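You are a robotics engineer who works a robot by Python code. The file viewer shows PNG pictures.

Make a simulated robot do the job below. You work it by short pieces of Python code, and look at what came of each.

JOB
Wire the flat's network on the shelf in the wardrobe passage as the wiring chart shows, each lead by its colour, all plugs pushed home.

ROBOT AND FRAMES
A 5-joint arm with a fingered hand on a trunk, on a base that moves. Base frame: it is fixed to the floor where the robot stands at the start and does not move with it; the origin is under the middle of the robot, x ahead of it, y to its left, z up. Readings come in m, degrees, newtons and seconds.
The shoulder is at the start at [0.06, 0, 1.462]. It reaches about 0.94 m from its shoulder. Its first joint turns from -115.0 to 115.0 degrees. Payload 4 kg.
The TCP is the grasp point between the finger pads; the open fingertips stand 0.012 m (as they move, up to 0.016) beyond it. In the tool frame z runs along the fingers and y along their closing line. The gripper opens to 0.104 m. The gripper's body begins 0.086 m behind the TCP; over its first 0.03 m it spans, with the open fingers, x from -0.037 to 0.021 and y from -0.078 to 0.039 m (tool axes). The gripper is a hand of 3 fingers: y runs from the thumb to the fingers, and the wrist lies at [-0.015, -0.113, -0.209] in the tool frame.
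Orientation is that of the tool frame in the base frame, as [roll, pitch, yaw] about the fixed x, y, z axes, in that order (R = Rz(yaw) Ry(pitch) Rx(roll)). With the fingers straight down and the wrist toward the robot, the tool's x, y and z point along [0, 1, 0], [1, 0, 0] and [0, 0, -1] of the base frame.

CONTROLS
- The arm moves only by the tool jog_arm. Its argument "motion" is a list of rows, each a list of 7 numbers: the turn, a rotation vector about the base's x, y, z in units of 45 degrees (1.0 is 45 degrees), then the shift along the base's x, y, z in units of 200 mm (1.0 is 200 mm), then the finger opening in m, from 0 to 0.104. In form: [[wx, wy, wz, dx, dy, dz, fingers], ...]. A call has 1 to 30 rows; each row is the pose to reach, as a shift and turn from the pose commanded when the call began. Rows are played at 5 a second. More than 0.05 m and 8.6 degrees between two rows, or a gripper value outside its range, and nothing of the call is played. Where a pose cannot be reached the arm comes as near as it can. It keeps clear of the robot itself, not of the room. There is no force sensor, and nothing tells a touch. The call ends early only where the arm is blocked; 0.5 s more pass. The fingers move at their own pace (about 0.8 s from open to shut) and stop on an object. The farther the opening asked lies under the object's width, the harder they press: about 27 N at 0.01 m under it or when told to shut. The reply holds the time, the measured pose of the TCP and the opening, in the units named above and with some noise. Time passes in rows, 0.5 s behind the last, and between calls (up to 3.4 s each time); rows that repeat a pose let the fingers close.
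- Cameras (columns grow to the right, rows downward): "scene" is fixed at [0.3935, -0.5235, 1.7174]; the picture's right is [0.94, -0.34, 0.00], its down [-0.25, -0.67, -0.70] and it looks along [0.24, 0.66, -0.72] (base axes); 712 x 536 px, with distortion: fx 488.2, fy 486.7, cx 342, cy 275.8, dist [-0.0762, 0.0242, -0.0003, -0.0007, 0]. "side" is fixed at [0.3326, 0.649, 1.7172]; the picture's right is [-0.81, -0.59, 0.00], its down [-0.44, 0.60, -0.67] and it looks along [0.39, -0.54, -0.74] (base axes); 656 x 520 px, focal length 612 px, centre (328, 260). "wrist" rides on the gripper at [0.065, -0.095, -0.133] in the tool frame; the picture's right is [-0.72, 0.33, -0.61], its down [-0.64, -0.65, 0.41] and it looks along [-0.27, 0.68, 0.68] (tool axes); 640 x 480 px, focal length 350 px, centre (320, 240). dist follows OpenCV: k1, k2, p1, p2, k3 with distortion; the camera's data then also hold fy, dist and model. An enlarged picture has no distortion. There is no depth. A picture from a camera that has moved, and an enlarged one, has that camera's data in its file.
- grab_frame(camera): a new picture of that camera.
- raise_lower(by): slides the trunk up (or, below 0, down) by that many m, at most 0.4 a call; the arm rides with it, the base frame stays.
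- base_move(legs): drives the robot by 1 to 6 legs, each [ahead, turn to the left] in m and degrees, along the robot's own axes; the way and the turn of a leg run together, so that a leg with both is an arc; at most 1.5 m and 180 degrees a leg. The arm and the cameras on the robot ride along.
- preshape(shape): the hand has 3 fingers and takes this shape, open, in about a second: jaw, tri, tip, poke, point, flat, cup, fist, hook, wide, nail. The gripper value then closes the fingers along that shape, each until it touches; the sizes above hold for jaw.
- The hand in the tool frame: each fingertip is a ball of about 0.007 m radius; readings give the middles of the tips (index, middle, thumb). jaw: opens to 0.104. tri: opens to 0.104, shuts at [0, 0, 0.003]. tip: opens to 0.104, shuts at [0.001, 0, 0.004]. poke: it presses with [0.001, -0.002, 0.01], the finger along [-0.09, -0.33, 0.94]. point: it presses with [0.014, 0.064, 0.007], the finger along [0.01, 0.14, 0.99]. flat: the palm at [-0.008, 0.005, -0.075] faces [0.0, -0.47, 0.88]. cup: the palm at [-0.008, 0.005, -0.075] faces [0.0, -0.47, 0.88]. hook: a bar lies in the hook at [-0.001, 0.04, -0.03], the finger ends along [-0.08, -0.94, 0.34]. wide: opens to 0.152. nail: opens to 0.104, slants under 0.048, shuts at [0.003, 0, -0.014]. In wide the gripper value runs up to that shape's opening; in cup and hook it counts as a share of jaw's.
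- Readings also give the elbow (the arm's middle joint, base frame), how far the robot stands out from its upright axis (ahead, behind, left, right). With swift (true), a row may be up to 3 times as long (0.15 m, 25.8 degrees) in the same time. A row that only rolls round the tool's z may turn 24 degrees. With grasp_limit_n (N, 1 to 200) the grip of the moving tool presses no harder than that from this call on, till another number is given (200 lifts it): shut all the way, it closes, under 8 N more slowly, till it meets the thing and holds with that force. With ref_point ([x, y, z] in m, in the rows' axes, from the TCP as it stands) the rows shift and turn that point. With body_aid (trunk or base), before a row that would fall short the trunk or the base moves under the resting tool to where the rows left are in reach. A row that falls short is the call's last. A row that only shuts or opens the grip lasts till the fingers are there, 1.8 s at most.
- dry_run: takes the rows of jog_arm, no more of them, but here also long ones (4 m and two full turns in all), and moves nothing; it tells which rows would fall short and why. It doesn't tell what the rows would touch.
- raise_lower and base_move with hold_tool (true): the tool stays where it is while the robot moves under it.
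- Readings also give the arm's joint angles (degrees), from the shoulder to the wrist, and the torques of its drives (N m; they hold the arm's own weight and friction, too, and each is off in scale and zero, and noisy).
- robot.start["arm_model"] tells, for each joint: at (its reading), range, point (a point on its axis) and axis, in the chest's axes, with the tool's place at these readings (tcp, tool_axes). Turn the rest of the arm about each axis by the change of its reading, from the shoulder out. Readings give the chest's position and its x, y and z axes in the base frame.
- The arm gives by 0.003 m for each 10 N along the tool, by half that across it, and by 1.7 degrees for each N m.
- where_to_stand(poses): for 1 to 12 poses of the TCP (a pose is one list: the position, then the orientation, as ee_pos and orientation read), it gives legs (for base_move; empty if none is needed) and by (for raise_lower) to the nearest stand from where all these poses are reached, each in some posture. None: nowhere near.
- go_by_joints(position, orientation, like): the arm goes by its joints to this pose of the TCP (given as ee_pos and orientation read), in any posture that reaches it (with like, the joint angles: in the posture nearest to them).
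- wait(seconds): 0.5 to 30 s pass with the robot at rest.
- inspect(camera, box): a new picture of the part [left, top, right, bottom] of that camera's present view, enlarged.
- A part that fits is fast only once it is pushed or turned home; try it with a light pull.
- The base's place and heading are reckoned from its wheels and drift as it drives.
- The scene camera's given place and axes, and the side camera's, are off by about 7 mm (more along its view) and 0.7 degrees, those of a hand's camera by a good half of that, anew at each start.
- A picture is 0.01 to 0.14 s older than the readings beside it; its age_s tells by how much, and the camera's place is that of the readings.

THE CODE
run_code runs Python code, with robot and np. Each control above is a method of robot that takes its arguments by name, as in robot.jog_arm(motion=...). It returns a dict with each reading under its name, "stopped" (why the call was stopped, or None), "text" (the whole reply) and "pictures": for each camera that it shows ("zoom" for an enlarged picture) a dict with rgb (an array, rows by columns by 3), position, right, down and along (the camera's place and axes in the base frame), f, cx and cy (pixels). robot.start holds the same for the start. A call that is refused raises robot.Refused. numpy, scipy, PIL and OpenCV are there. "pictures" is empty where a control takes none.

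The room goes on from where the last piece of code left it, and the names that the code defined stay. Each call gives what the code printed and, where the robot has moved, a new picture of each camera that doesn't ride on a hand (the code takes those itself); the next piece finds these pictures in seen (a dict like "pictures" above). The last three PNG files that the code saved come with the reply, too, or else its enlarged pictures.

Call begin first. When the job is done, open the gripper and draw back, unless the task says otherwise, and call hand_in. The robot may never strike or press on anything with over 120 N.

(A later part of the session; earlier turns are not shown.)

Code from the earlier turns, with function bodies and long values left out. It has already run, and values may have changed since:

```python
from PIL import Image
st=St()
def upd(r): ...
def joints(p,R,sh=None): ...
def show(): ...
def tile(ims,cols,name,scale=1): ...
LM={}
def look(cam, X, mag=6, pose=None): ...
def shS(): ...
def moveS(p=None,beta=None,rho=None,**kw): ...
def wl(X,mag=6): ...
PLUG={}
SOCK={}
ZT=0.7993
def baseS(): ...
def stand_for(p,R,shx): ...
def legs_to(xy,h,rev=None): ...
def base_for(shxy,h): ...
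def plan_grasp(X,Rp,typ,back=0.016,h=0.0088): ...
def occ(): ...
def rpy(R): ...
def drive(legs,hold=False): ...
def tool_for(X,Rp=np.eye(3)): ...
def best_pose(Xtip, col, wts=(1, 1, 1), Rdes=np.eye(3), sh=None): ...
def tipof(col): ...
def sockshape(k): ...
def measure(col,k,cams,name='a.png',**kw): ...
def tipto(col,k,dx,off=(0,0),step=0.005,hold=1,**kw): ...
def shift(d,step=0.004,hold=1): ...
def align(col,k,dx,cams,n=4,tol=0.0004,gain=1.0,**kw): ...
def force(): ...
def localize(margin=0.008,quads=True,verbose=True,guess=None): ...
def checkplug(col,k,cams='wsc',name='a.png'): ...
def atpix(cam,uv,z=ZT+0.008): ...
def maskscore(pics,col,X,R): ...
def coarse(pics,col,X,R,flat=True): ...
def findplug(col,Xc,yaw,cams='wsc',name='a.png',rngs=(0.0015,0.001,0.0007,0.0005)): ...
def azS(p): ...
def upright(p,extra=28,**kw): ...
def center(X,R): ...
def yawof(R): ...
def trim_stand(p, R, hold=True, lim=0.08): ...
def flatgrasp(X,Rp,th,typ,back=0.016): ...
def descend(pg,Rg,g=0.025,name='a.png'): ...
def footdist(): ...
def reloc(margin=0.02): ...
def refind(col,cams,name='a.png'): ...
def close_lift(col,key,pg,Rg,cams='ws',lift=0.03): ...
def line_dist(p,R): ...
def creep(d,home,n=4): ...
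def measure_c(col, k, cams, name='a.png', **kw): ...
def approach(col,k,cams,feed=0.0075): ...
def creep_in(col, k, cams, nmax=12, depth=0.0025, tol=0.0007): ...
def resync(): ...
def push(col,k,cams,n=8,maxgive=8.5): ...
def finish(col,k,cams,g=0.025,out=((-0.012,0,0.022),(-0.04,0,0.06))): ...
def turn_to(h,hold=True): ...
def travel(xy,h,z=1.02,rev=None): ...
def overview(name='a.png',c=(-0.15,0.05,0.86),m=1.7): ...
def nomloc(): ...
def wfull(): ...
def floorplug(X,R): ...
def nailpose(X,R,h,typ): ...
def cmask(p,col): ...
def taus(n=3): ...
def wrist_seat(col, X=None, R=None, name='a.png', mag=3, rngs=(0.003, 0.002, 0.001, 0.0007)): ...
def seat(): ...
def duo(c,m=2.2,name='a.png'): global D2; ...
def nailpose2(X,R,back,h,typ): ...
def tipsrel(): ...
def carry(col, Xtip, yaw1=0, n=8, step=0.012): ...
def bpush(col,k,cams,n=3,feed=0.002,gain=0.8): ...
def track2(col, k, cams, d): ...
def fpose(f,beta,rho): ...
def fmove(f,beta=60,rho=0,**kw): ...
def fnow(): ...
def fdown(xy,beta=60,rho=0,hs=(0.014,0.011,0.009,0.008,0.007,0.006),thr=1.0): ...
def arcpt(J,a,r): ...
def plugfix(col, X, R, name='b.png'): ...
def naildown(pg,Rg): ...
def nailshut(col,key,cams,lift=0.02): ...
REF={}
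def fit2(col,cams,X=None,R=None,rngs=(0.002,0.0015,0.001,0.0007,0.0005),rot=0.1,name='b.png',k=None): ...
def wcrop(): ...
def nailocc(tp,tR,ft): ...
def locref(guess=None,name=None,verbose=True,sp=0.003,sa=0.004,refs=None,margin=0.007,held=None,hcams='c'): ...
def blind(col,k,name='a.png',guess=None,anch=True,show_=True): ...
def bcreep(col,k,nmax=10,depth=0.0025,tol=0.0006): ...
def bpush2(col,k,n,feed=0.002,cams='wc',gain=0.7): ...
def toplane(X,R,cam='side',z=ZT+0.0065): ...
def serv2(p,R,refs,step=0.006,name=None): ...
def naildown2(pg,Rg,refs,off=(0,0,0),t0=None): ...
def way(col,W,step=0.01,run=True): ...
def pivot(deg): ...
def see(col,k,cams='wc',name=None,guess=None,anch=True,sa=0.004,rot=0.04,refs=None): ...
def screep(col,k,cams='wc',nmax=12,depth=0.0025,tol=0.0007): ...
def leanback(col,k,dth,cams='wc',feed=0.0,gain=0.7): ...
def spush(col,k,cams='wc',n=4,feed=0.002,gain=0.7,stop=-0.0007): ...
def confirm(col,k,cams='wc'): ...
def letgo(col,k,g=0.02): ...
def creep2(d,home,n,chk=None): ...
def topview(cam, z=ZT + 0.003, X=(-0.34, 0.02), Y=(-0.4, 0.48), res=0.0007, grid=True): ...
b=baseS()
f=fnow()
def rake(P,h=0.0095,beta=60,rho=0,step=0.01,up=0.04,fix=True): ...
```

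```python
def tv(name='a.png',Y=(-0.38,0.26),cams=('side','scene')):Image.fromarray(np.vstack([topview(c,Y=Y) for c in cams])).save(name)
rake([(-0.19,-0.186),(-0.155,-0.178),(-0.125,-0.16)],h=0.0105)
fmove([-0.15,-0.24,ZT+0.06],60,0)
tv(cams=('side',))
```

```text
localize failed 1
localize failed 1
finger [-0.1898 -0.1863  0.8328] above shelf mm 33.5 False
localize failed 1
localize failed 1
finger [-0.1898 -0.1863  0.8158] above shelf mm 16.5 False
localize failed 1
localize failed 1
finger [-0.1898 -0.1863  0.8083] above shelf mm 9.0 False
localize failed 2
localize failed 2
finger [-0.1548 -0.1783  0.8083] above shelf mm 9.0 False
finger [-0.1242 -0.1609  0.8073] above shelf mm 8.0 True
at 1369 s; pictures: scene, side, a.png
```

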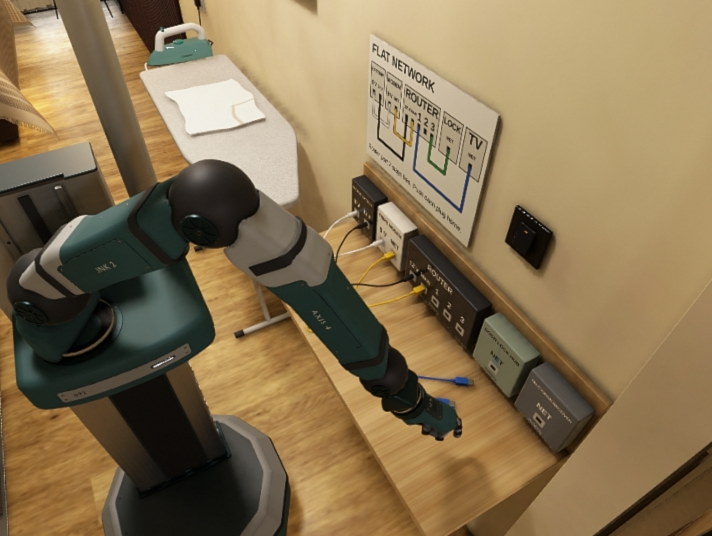

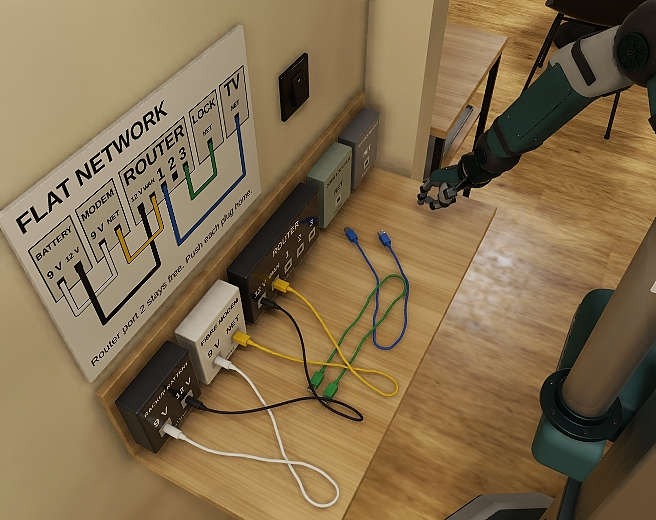

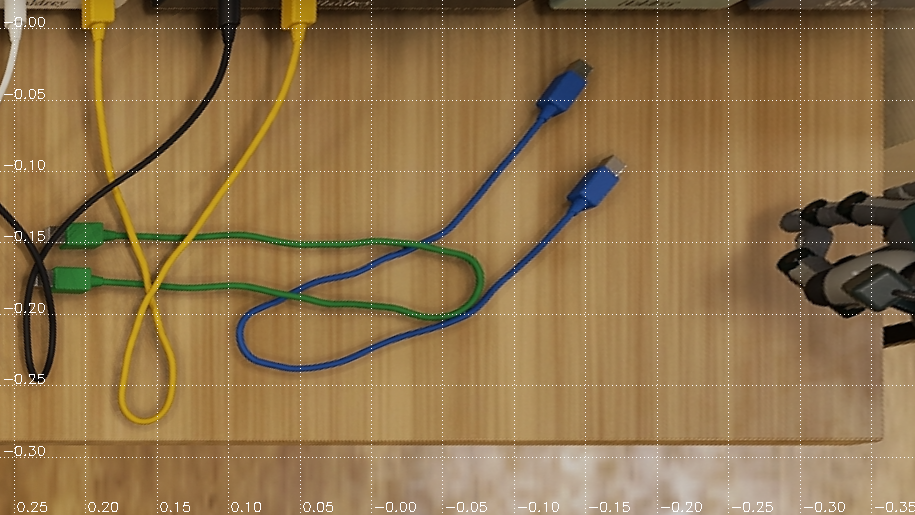

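```python
rake([(-0.158,-0.092),(-0.19,-0.115),(-0.21,-0.15),(-0.215,-0.19)],h=0.0098,up=0)
tv()
```

```text
finger [-0.1602 -0.0898  0.835 ] above shelf mm 35.7 True
finger [-0.1558 -0.0925  0.8164] above shelf mm 17.1 True
finger [-0.1578 -0.0925  0.808 ] above shelf mm 8.7 True
finger [-0.1903 -0.116   0.8063] above shelf mm 7.0 True
localize failed 1
localize failed 1
finger [-0.2104 -0.1498  0.807 ] above shelf mm 7.7 False
localize failed 0
localize failed 0
finger [-0.2159 -0.1897  0.808 ] above shelf mm 8.7 False
at 1377 s; pictures: scene, side, a.png
```

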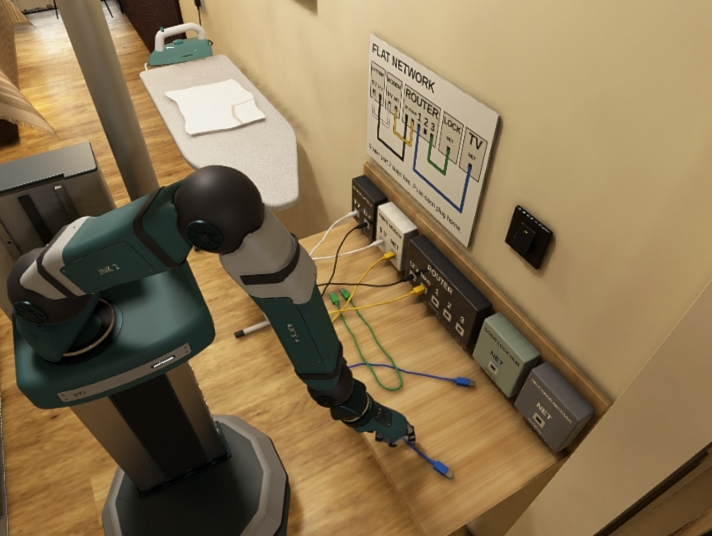

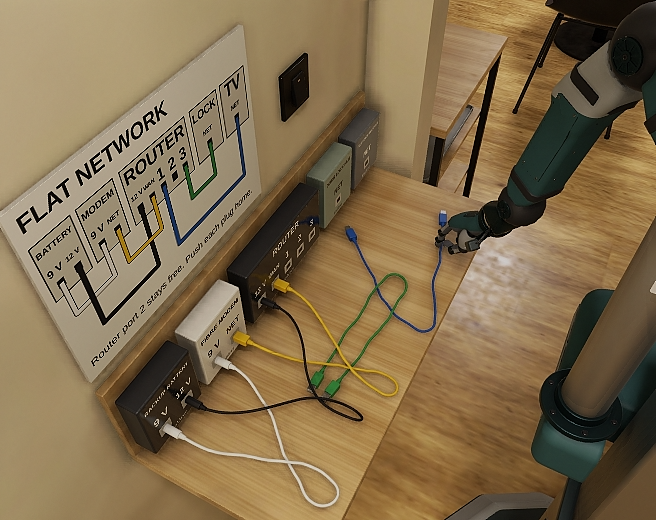

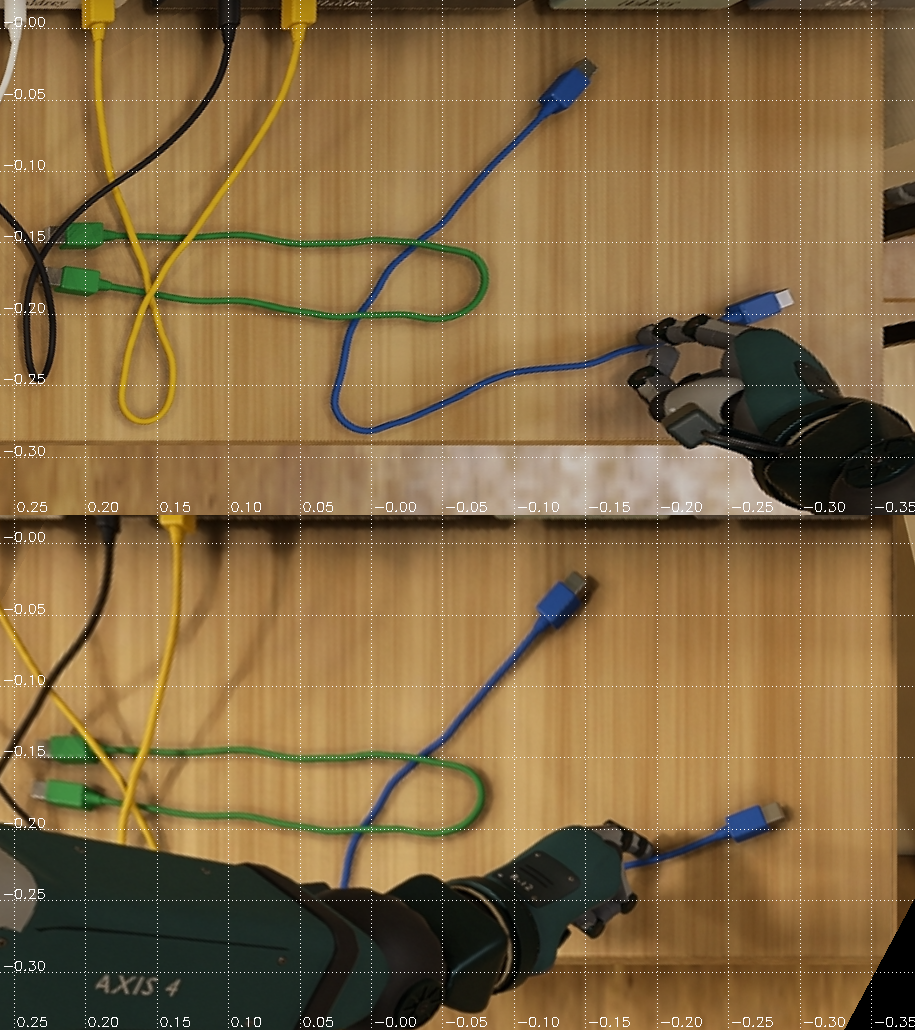

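```python
fmove([-0.215,-0.19,ZT+0.04],60,0,step=0.01)
J=np.array([-0.232,-0.15])
P=[arcpt(J,a,0.124) for a in (-83,-70,-58,-46,-35)]
print(np.round(P,3))
rake(P,h=0.0115,up=0)
tv()
```

```text
[[-0.217 -0.273]
 [-0.19  -0.267]
 [-0.166 -0.255]
 [-0.146 -0.239]
 [-0.13  -0.221]]
localize failed 0
localize failed 0
finger [-0.2179 -0.2741  0.8337] above shelf mm 34.4 False
localize failed 0
localize failed 0
finger [-0.2179 -0.2741  0.8167] above shelf mm 17.4 False
localize failed 0
localize failed 0
finger [-0.2179 -0.2741  0.8102] above shelf mm 10.9 False
localize failed 0
localize failed 0
finger [-0.1906 -0.2675  0.8102] above shelf mm 10.9 False
localize failed 0
localize failed 0
finger [-0.1672 -0.2562  0.8102] above shelf mm 10.9 False
localize failed 1
localize failed 1
finger [-0.1468 -0.2403  0.8102] above shelf mm 10.9 False
localize failed 2
localize failed 2
finger [-0.1313 -0.2222  0.8102] above shelf mm 10.9 False
at 1386 s; pictures: scene, side, a.png
```

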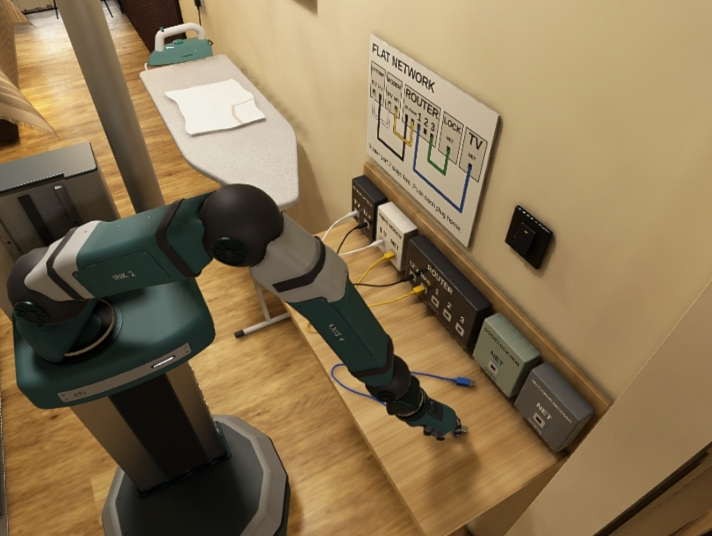

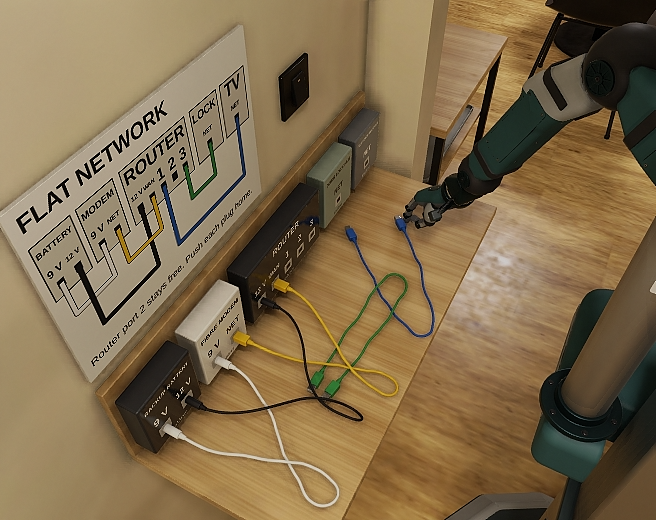

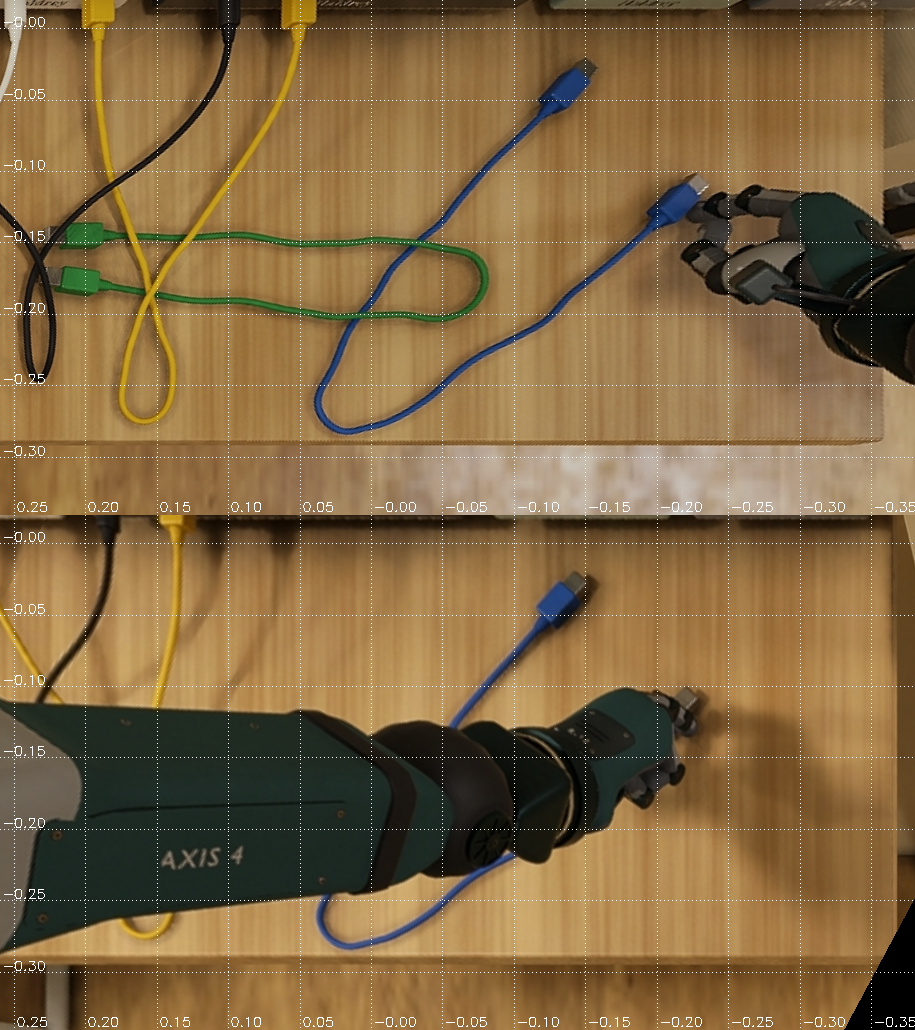

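```python
fmove([-0.135,-0.226,ZT+0.012],60,0,step=0.01);fmove([-0.137,-0.228,ZT+0.04],60,0,step=0.012)
rake([(-0.224,-0.062),(-0.232,-0.075),(-0.235,-0.11),(-0.235,-0.15)],h=0.0092,up=0)
tv(cams=('side',))
```

```text
finger [-0.2257 -0.0656  0.8328] above shelf mm 33.5 True
finger [-0.2247 -0.062   0.8166] above shelf mm 17.3 True
finger [-0.2245 -0.0614  0.8081] above shelf mm 8.8 True
finger [-0.2318 -0.076   0.8078] above shelf mm 8.5 True
localize failed 2
localize failed 2
finger [-0.2358 -0.1112  0.8079] above shelf mm 8.6 False
localize failed 0
localize failed 0
finger [-0.2358 -0.1506  0.8067] above shelf mm 7.4 False
at 1395 s; pictures: scene, side, a.png
```

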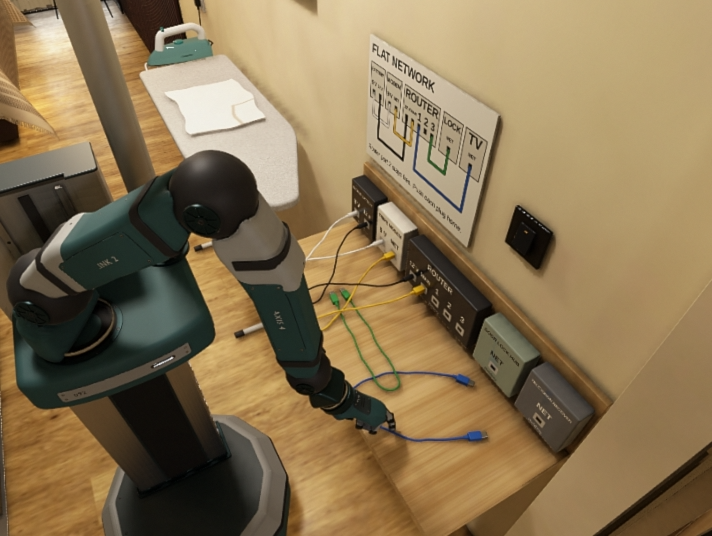

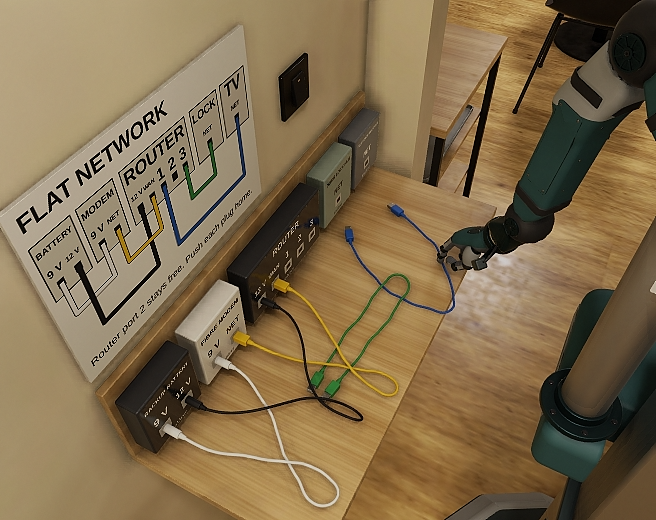

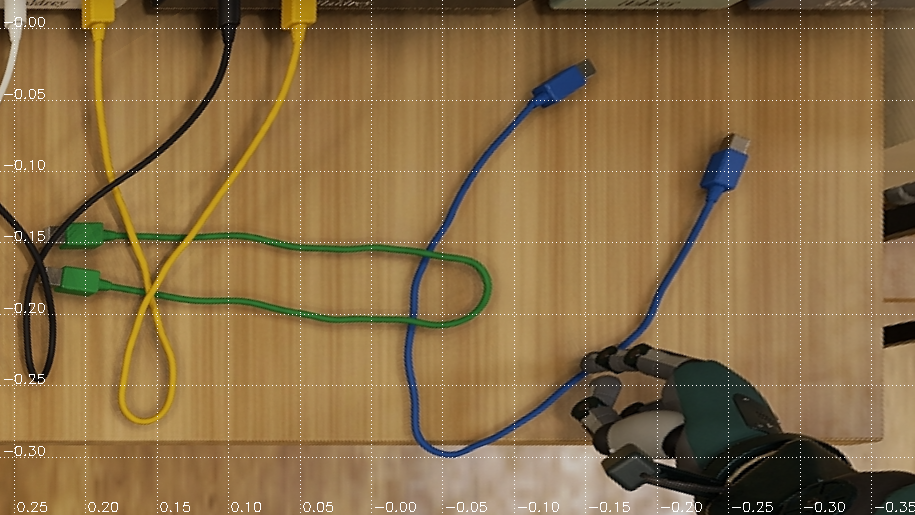

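```python
fmove([-0.235,-0.185,ZT+0.0092],60,0,step=0.01);fmove([-0.232,-0.215,ZT+0.0092],60,0,step=0.01,hold=1)
fmove([-0.228,-0.21,ZT+0.04],60,0,step=0.008)
moveS([-0.22,-0.08,0.97],55,10);reloc()
tv(cams=('scene',))
c1=np.array([-0.04,-0.13,ZT+0.006]);c2=np.array([-0.085,-0.26,ZT+0.006])
tile([look('side',c1,6),look('scene',c1,6),wl(c1,4),look('side',c2,6),look('scene',c2,6),wl(c2,4)],3,'b.png',0.7)
```

```text
coarse 11 0 shift mm [ 1.5 -1.3 -0.8] yaw 0.01
loc n=16 med=0.02px tcp [-0.2183 -0.0815  0.9699] true-cmd mm [ 0.22 -0.26  0.67] deg [0.06 0.18 0.03]
anchored: base [ -0.6842   0.181  -90.0211] sh [-0.6843  0.121   1.198 ]
at 1402 s; pictures: scene, side, a.png, b.png
```

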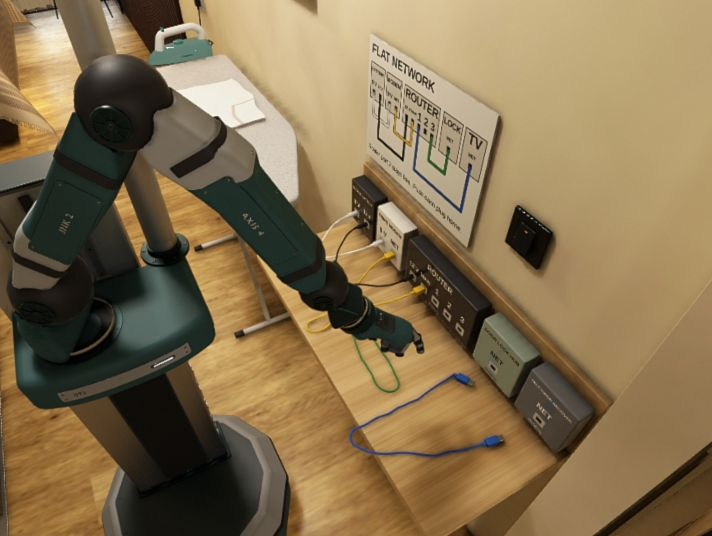

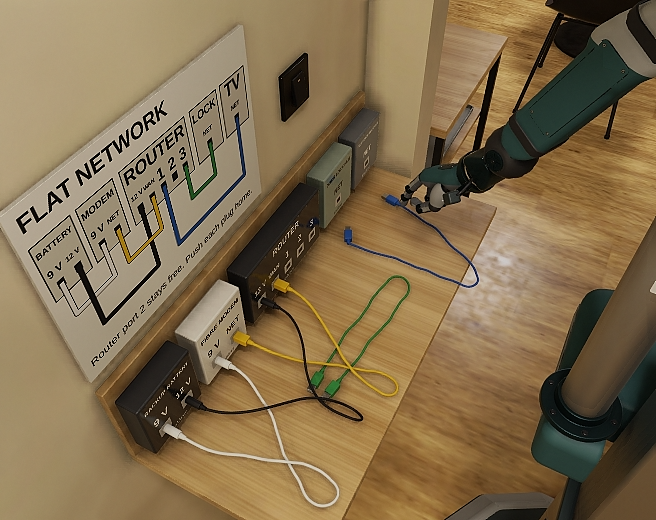

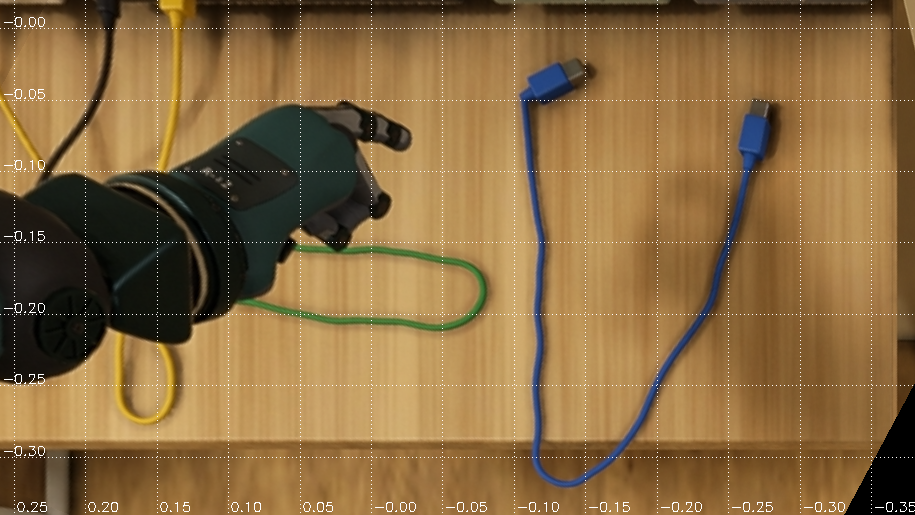

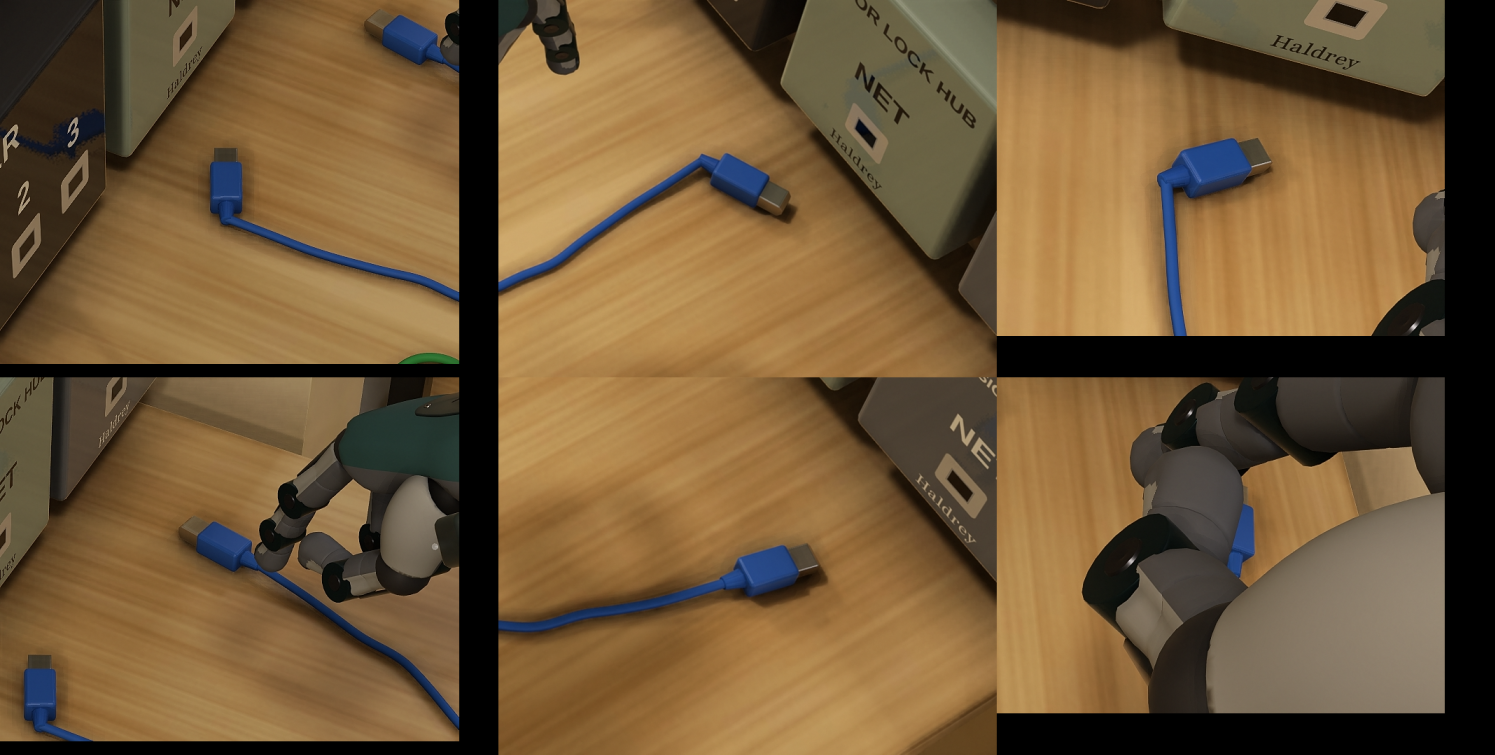

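```python
rake([(-0.056,-0.146),(-0.043,-0.133),(-0.037,-0.115),(-0.037,-0.09),(-0.04,-0.065)],h=0.011,beta=54,step=0.006,up=0)
fmove([-0.045,-0.075,ZT+0.013],54,0,step=0.006);fmove([-0.07,-0.08,ZT+0.05],54,0,step=0.012)
moveS([-0.22,0.0,0.97],55,10);reloc()
tv(cams=('scene',))
```

```text
finger [-0.0579 -0.1451  0.8327] above shelf mm 33.4 True
finger [-0.0559 -0.1491  0.8149] above shelf mm 15.6 True
finger [-0.055  -0.146   0.8081] above shelf mm 8.8 True
localize failed 2
localize failed 2
finger [-0.0425 -0.1339  0.8081] above shelf mm 8.8 False
localize failed 1
localize failed 1
finger [-0.0365 -0.1158  0.8081] above shelf mm 8.8 False
localize failed 2
localize failed 2
finger [-0.0365 -0.0908  0.8081] above shelf mm 8.8 False
localize failed 2
localize failed 2
finger [-0.0395 -0.0658  0.8081] above shelf mm 8.8 False
coarse 8 0 shift mm [-1.3 -0.6 -0.6] yaw 0.19
loc n=11 med=0.01px tcp [-0.2211  0.0001  0.9687] true-cmd mm [ 0.2   0.68 -0.75] deg [-0.14 -0.12 -0.14]
anchored: base [ -0.6879   0.1813 -89.9734] sh [-0.6879  0.1213  1.1975]
at 1415 s; pictures: scene, side, a.png
```

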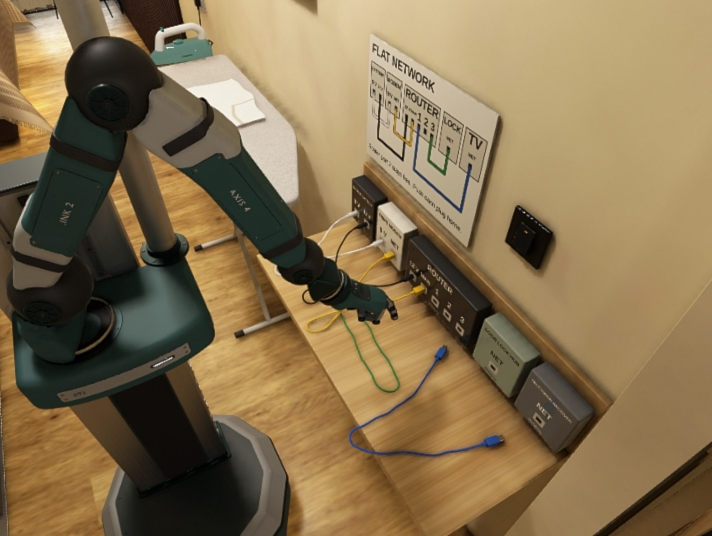

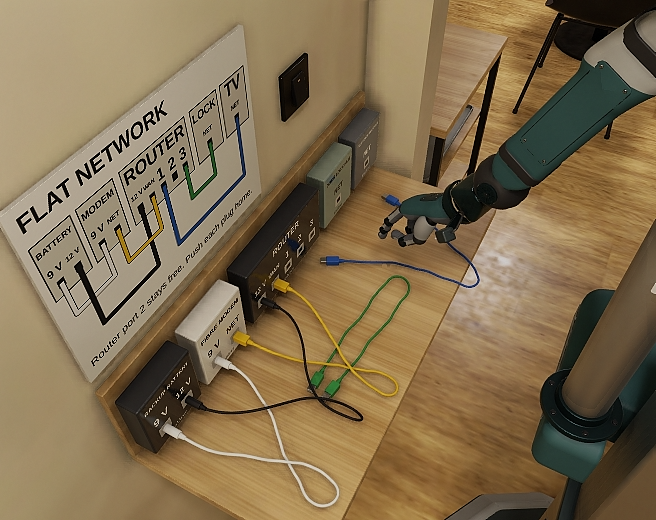

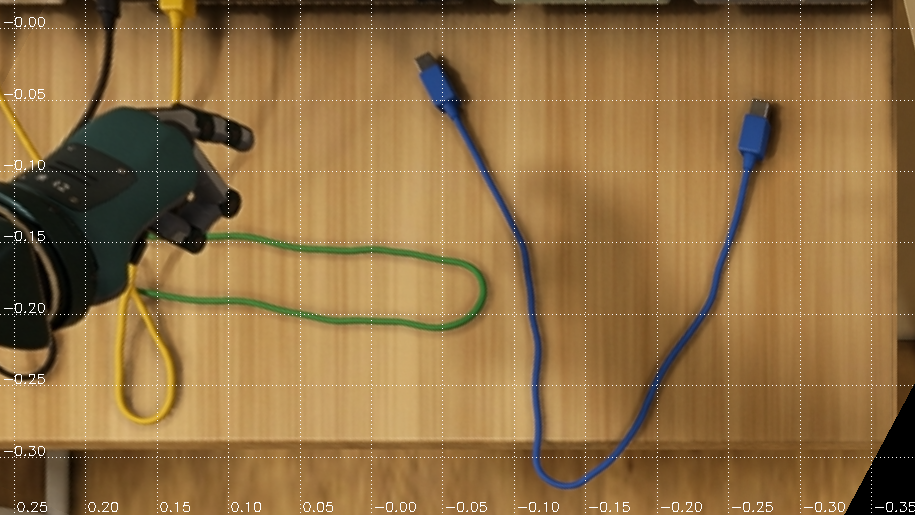

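```python
PLUG['bl2']=findplug('blue',[-0.076,-0.268,ZT+0.0065],-10,cams='sc')
X,Rp=PLUG['bl2']
for th in (48,50,52):
  for shx in (-0.56,-0.6,-0.64):
    pc,Rg=flatgrasp(X,Rp,th,'A');a=stand_for(pc,Rg,shx)
    pi,Ri=flatgrasp(SOCK['tv'],np.eye(3),th,'A');b=stand_for(pi,Ri,shx)
    print(th,shx,'pick',a[0].round(3),round(a[1],1),round(a[2],3),'ins',b[0].round(3),round(b[1],1),round(b[2],3))
print(st.r['text'][-900:])
for z in (1.0,1.05,1.1):print(z,atpix('scene',(212,330),z),atpix('scene',(185,275),z),atpix('scene',(20,385),z))
```

```text
coarse score 0.97 [-2.  -0.7 -0.7]
blue X [-0.065  -0.271   0.8051] rpy [ -0.9   1.  -12.6] n [108, 36, 121, 35] med 0.3
48 -0.56 pick [-0.56   0.426] -58.0 0.645 ins [-0.56   0.203] -45.4 0.539
48 -0.6 pick [-0.6   0.49] -58.0 0.721 ins [-0.6    0.244] -45.4 0.596
48 -0.64 pick [-0.64   0.554] -58.0 0.796 ins [-0.64   0.284] -45.4 0.653
50 -0.56 pick [-0.56   0.403] -57.1 0.622 ins [-0.56   0.187] -44.5 0.525
50 -0.6 pick [-0.6    0.464] -57.1 0.696 ins [-0.6    0.227] -44.5 0.581
50 -0.64 pick [-0.64   0.526] -57.1 0.77 ins [-0.64   0.266] -44.5 0.637
52 -0.56 pick [-0.56   0.382] -56.3 0.602 ins [-0.56   0.173] -43.7 0.512
52 -0.6 pick [-0.6    0.442] -56.3 0.674 ins [-0.6    0.211] -43.7 0.567
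52 -0.64 pick [-0.64   0.501] -56.3 0.746 ins [-0.64  0.25] -43.7 0.622
t: 1414.7
ee_pos: [0.6214, 0.037, 0.9682]
orientation: [-177.9, -5.6, 74.8]
width: 0.0001
shape: point
fingertips: [[0.0135, 0.0635, 0.0009], [-0.0101, -0.0077, -0.0568], [0.0171, 0.0313, -0.027]]
joint angles: [-72.9, 26.8, 0.0, 128.2, 0.0, -10.2, 9.8]
joint torques: [-0.7, -11.28, -0.19, -3.28, -0.04, -0.63, 0.04]
elbow: [0.325, 0.0537, 1.4848]
joints allow a turn about the tool's z of: [0.0, 0.0]
trunk travel left (down, up): [-0.712, 0.278]
robot x, y, heading: [0.131, 0.1381, -80.0]
stands out: [0.286, 0.286, 0.537, 0.326]
chest position: [0.1321, 0.1365, 1.1996]
chest axes: [[0.1727, -0.985, 0.0001], [0.985, 0.1727, 0.0002], [-0.0002, 0.0001, 1.0]]
1.0 [-0.4859  0.0955  1.    ] [-0.4914  0.2587  1.    ] [-0.8194  0.1373  1.    ]
1.05 [-0.4889  0.0537  1.05  ] [-0.494   0.2056  1.05  ] [-0.799   0.0926  1.05  ]
1.1 [-0.4919  0.012   1.1   ] [-0.4967  0.1524  1.1   ] [-0.7787  0.0479  1.1   ]
at 1415 s; pictures: a.png
```

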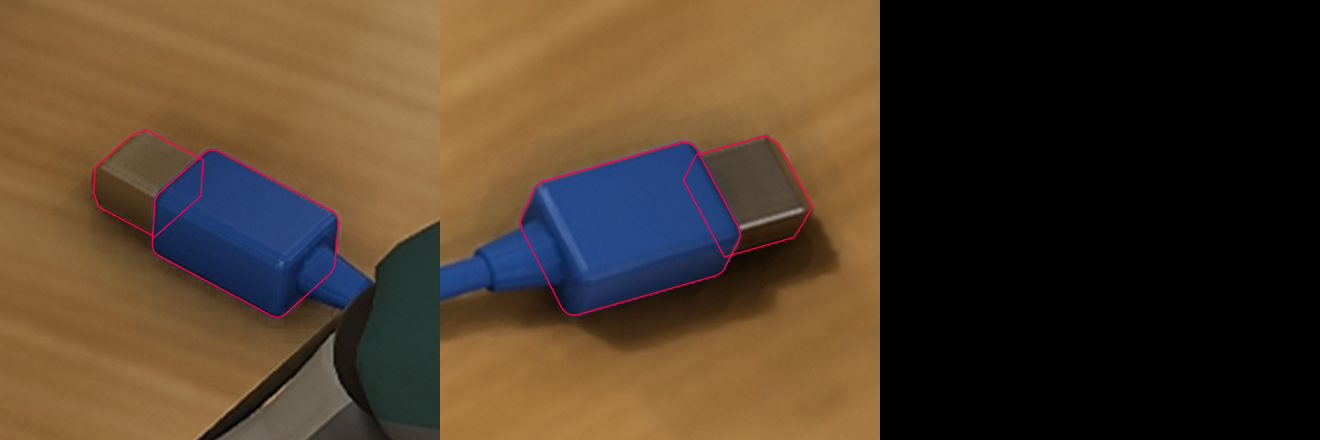

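```python
fmove([-0.08,-0.29,ZT+0.08],56,-15)
rake([(-0.069,-0.292),(-0.067,-0.2775)],h=0.0115,beta=56,rho=-15,step=0.004,up=0)
f=fnow()
PLUG['bl2']=findplug('blue',[-0.076,-0.263,ZT+0.0065],-3,cams='sc')
```

```text
finger [-0.0676 -0.2919  0.8332] above shelf mm 33.9 True
finger [-0.0686 -0.2933  0.815 ] above shelf mm 15.7 True
localize failed 2
localize failed 2
finger [-0.0688 -0.2931  0.8087] above shelf mm 9.4 False
finger [-0.0667 -0.2796  0.8071] above shelf mm 7.8 True
finger [-0.0667 -0.2797  0.807 ] above shelf mm 7.7 True
  coarse score 0.27 [-0.6  1.3  0.1]
blue X [-0.0627 -0.2663  0.8035] rpy [-0.1  0.5 -8.2] n [110, 38, 0, 0] med 0.11
at 1421 s; pictures: scene, side, a.png
```

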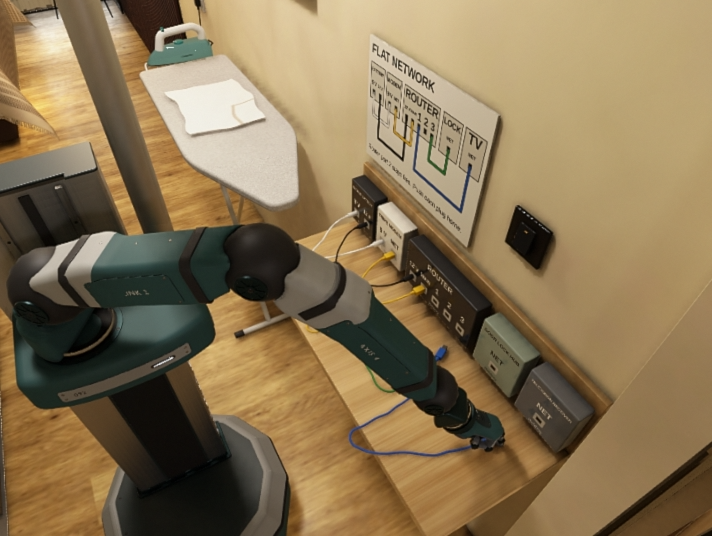

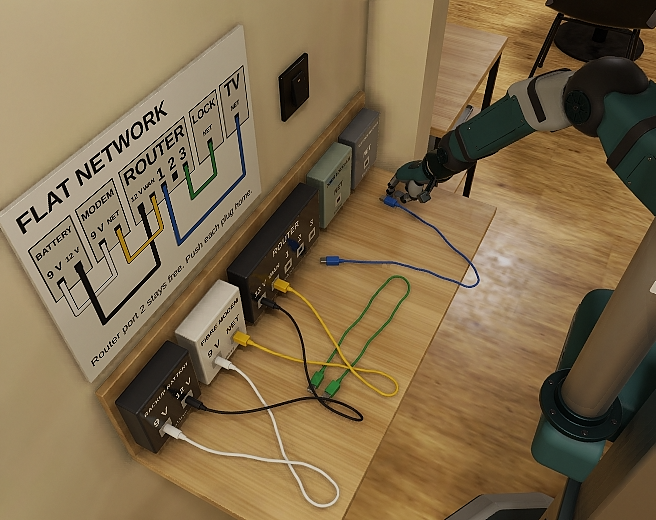

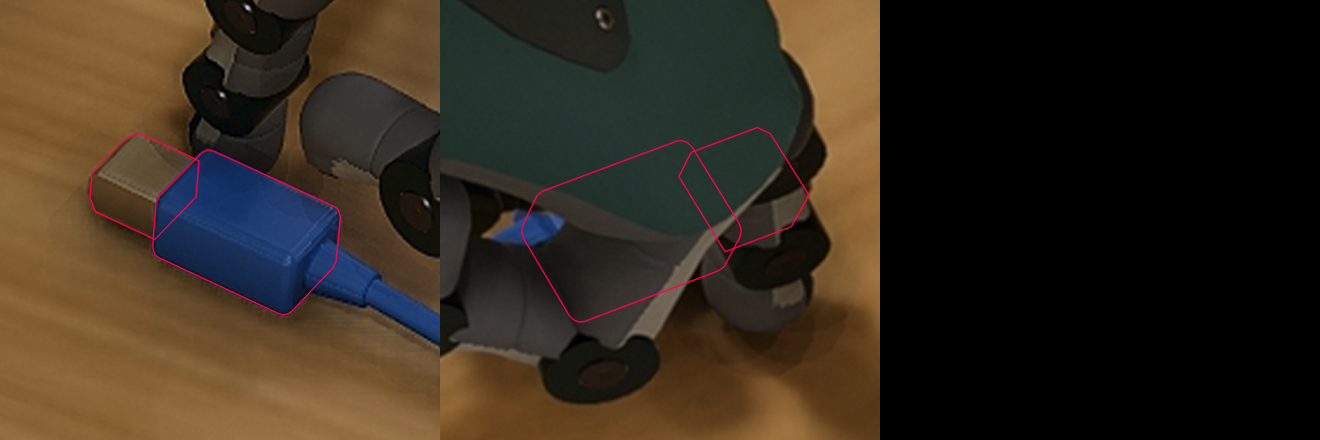

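```python
fmove([-0.066,-0.266,ZT+0.012],56,-15,step=0.004,hold=1)
fmove([-0.067,-0.275,ZT+0.014],56,-15,step=0.005);fmove([-0.075,-0.275,ZT+0.06],56,-15,step=0.012)
moveS([-0.2,-0.08,0.98],55,10);reloc()
PLUG['bl2']=findplug('blue',[-0.076,-0.253,ZT+0.0065],0,cams='sc')
X,Rp=PLUG['bl2']
for th in (50,):
  for shx in (-0.6,-0.62,-0.64):
    pc,Rg=flatgrasp(X,Rp,th,'A');a=stand_for(pc,Rg,shx)
    pi,Ri=flatgrasp(SOCK['tv'],np.eye(3),th,'A');b=stand_for(pi,Ri,shx)
    print(th,shx,'pick',a[0].round(3),round(a[1],1),round(a[2],3),'ins',b[0].round(3),round(b[1],1),round(b[2],3))
```

```text
coarse 9 0 shift mm [ 1.  -1.8  2.1] yaw 0.47
loc n=13 med=0.02px tcp [-0.1991 -0.0805  0.9816] true-cmd mm [-0.05  1.38 -0.46] deg [-0.28 -0.1  -0.24]
anchored: base [ -0.6862   0.1788 -89.7405] sh [-0.6859  0.1188  1.1984]
  coarse score 0.97 [ 3.   0.5 -1.7]
blue X [-0.0599 -0.2525  0.8052] rpy [-0.9  0.9 -5. ] n [109, 36, 120, 23] med 0.3
50 -0.6 pick [-0.6    0.304] -49.5 0.562 ins [-0.6    0.227] -44.5 0.581
50 -0.62 pick [-0.62   0.328] -49.5 0.593 ins [-0.62   0.247] -44.5 0.609
50 -0.64 pick [-0.64   0.351] -49.5 0.624 ins [-0.64   0.266] -44.5 0.637
at 1426 s; pictures: scene, side, a.png
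```

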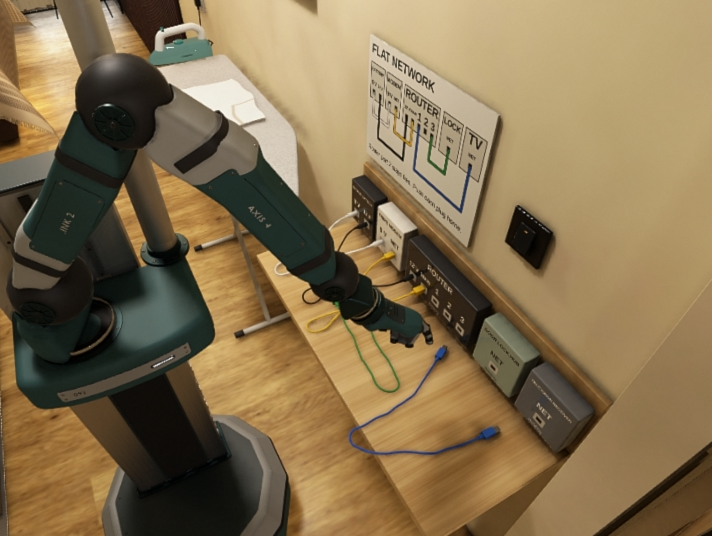

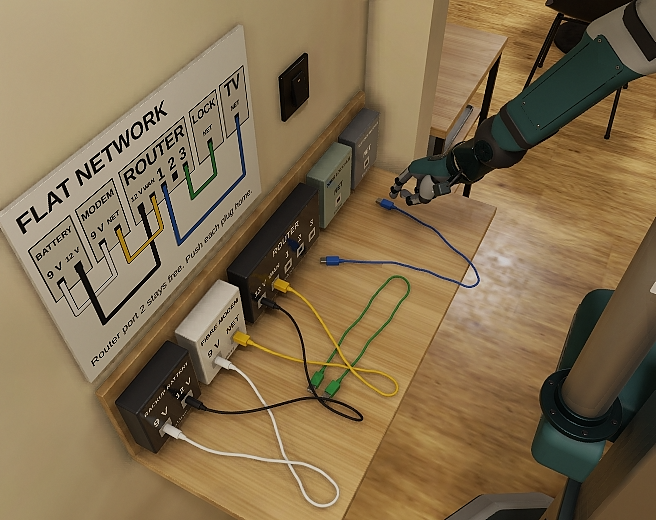

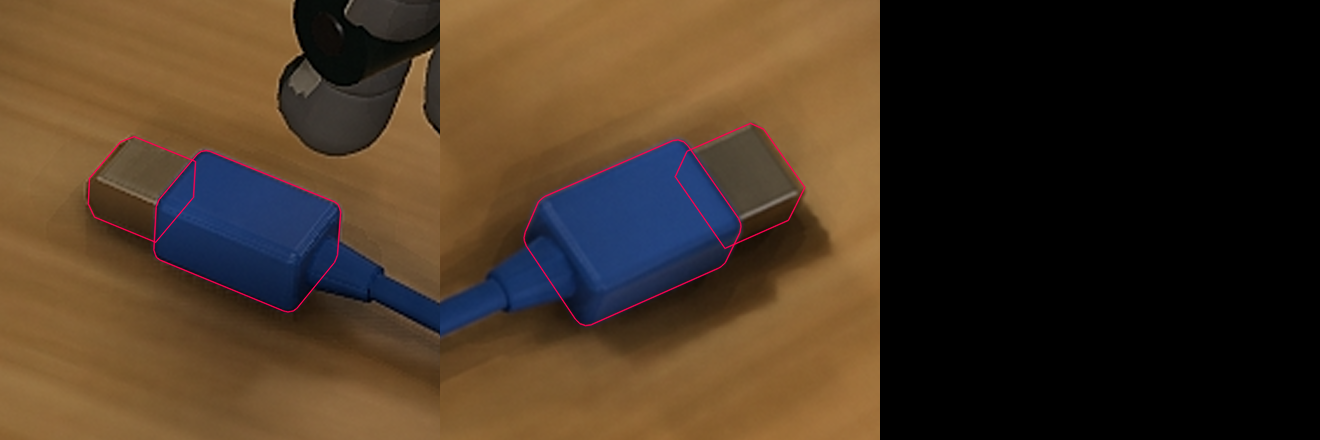

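```python
def hop(shxy,h=-90,z=1.02):
    # shift the base with the tool carried along, high and to the right
    b=baseS();upright([b[0]+0.38,b[1]-0.30,z])
    L=legs_to(base_for(shxy,h),h);print(np.round(L,3));assert abs(L[0][1])<50
    for l in L:drive([l],False)
    resync()
hop([-0.62,0.328])
upd(robot.preshape(shape='tip'));st.g=0.104
moveS([-0.2,0.05,0.98],55,10);reloc()
st.typ='A'
pg,Rg=plan_grasp(*PLUG['bl2'],'A',back=0.015,h=0.0085)
Image.new('RGB',(8,8)).save('a.png')
```

```text
[[  0.    -17.777]
 [ -0.22    0.   ]
 [  0.     17.517]]
base [  -0.6861    0.1787 -107.137 ] sh [-0.7038  0.1213  1.1984]
base [  -0.6184    0.3842 -107.6704] sh [-0.6366  0.327   1.1977]
base [ -0.619    0.3844 -90.5156] sh [-0.6195  0.3244  1.1985]
coarse 12 0 shift mm [-0.1  5.9 -1.1] yaw -0.3
loc n=20 med=0.02px tcp [-0.2006  0.0555  0.9797] true-cmd mm [-0.52 -0.39  0.8 ] deg [0.14 0.08 0.11]
anchored: base [ -0.617    0.3903 -90.3862] sh [-0.6174  0.3303  1.2001]
theta 49.5 joints [-39.86   2.9   41.76 -13.42  62.8    0.65]
at 1440 s; pictures: scene, side, a.png
```

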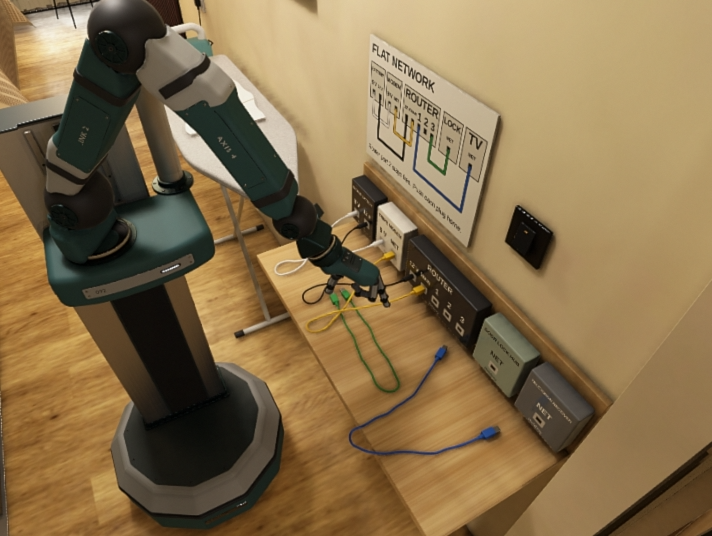

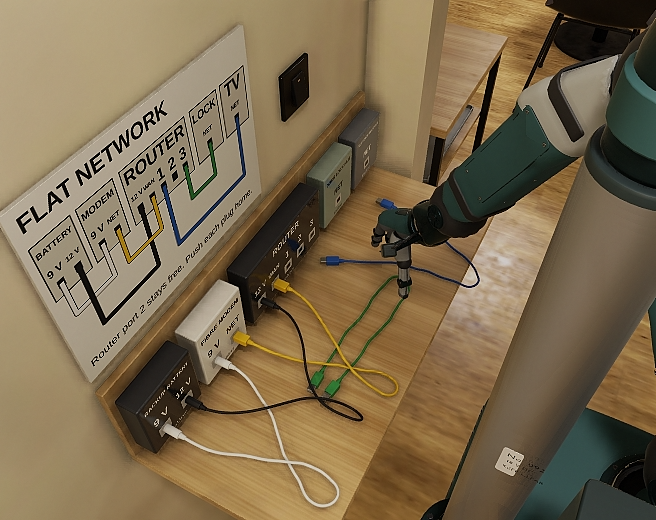

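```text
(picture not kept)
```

```python
descend(pg,Rg)
```

```text
localize failed 0
localize failed 2
localize failed 0
localize failed 2
at 1450 s; pictures: scene, side, a.png
```

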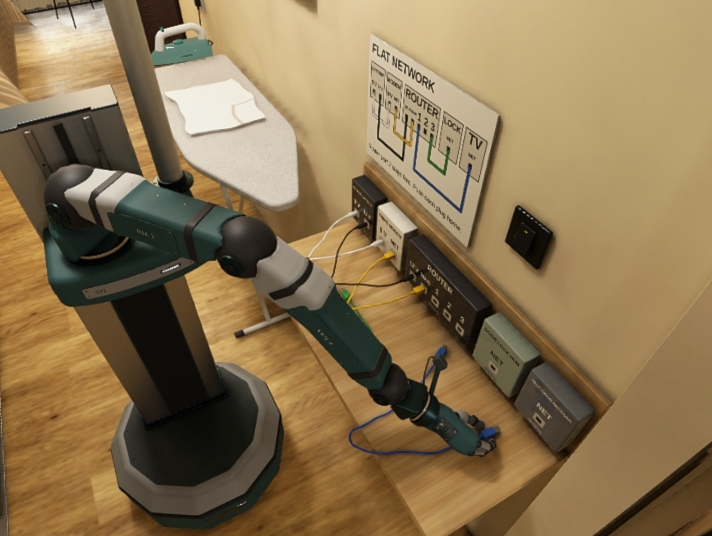

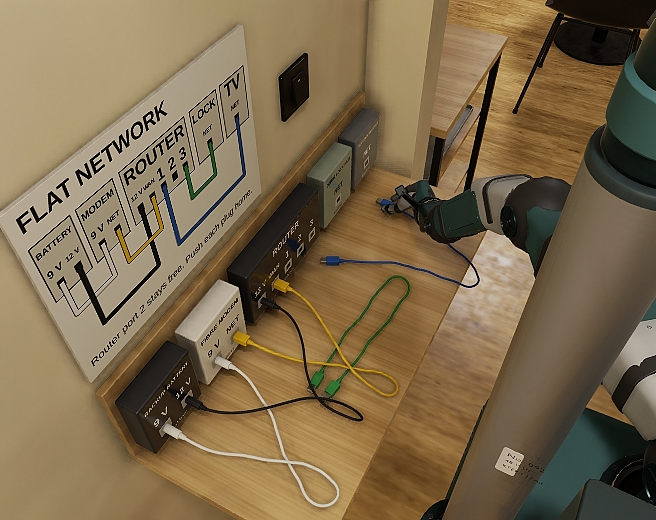

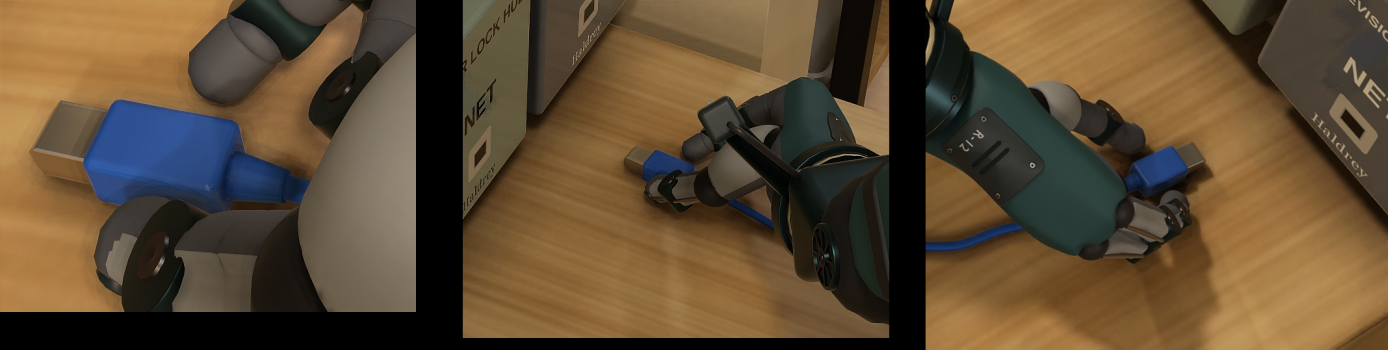

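```python
REF['bl2']=('blue',*PLUG['bl2'])
locref(name='a.png',sp=0.004,margin=0.01)
print(list(LM.keys()))
```

```text
locref ['tv', 't_tv'] [('bl2', 81), ('bl2', 26)] [] med 0.14 true-cmd mm [-3.89 -0.67 -1.57] deg [ 0.04 -0.06 -0.18]
['bat9', 'bat12', 'mod9', 'modN', 't_bat9', 't_bat12', 't_mod9', 't_modN', 'BACKUP', 'BATTERY', 'FIBRE', 'MODEM', 'H_bat', 'H_mod', 'r12', 'wan', 'r1', 'r2', 'r3', 't_r12', 't_wan', 't_r1', 't_r2', 't_r3', 'ROU', 'TER', 'H_r', 'lock', 'tv', 't_lock', 't_tv', 'DOOR', 'HUB', 'TELE', 'RECE', 'H_lock', 'H_tv', 'cFLAT', 'cWORK', 'cBAT', 'cMOD', 'cROU', 'cLOCK', 'cTV', 'c9', 'c9b', 'c12', 'c123', 'cNET', 'cNET2', 'cRouter', 'cstays', 'cfree', 'cplug', 'chome', 'cb1', 'cb2', 'cb3', 'cb4', 'cg1', 'cg2', 'cy']
at 1450 s; pictures: a.png
```

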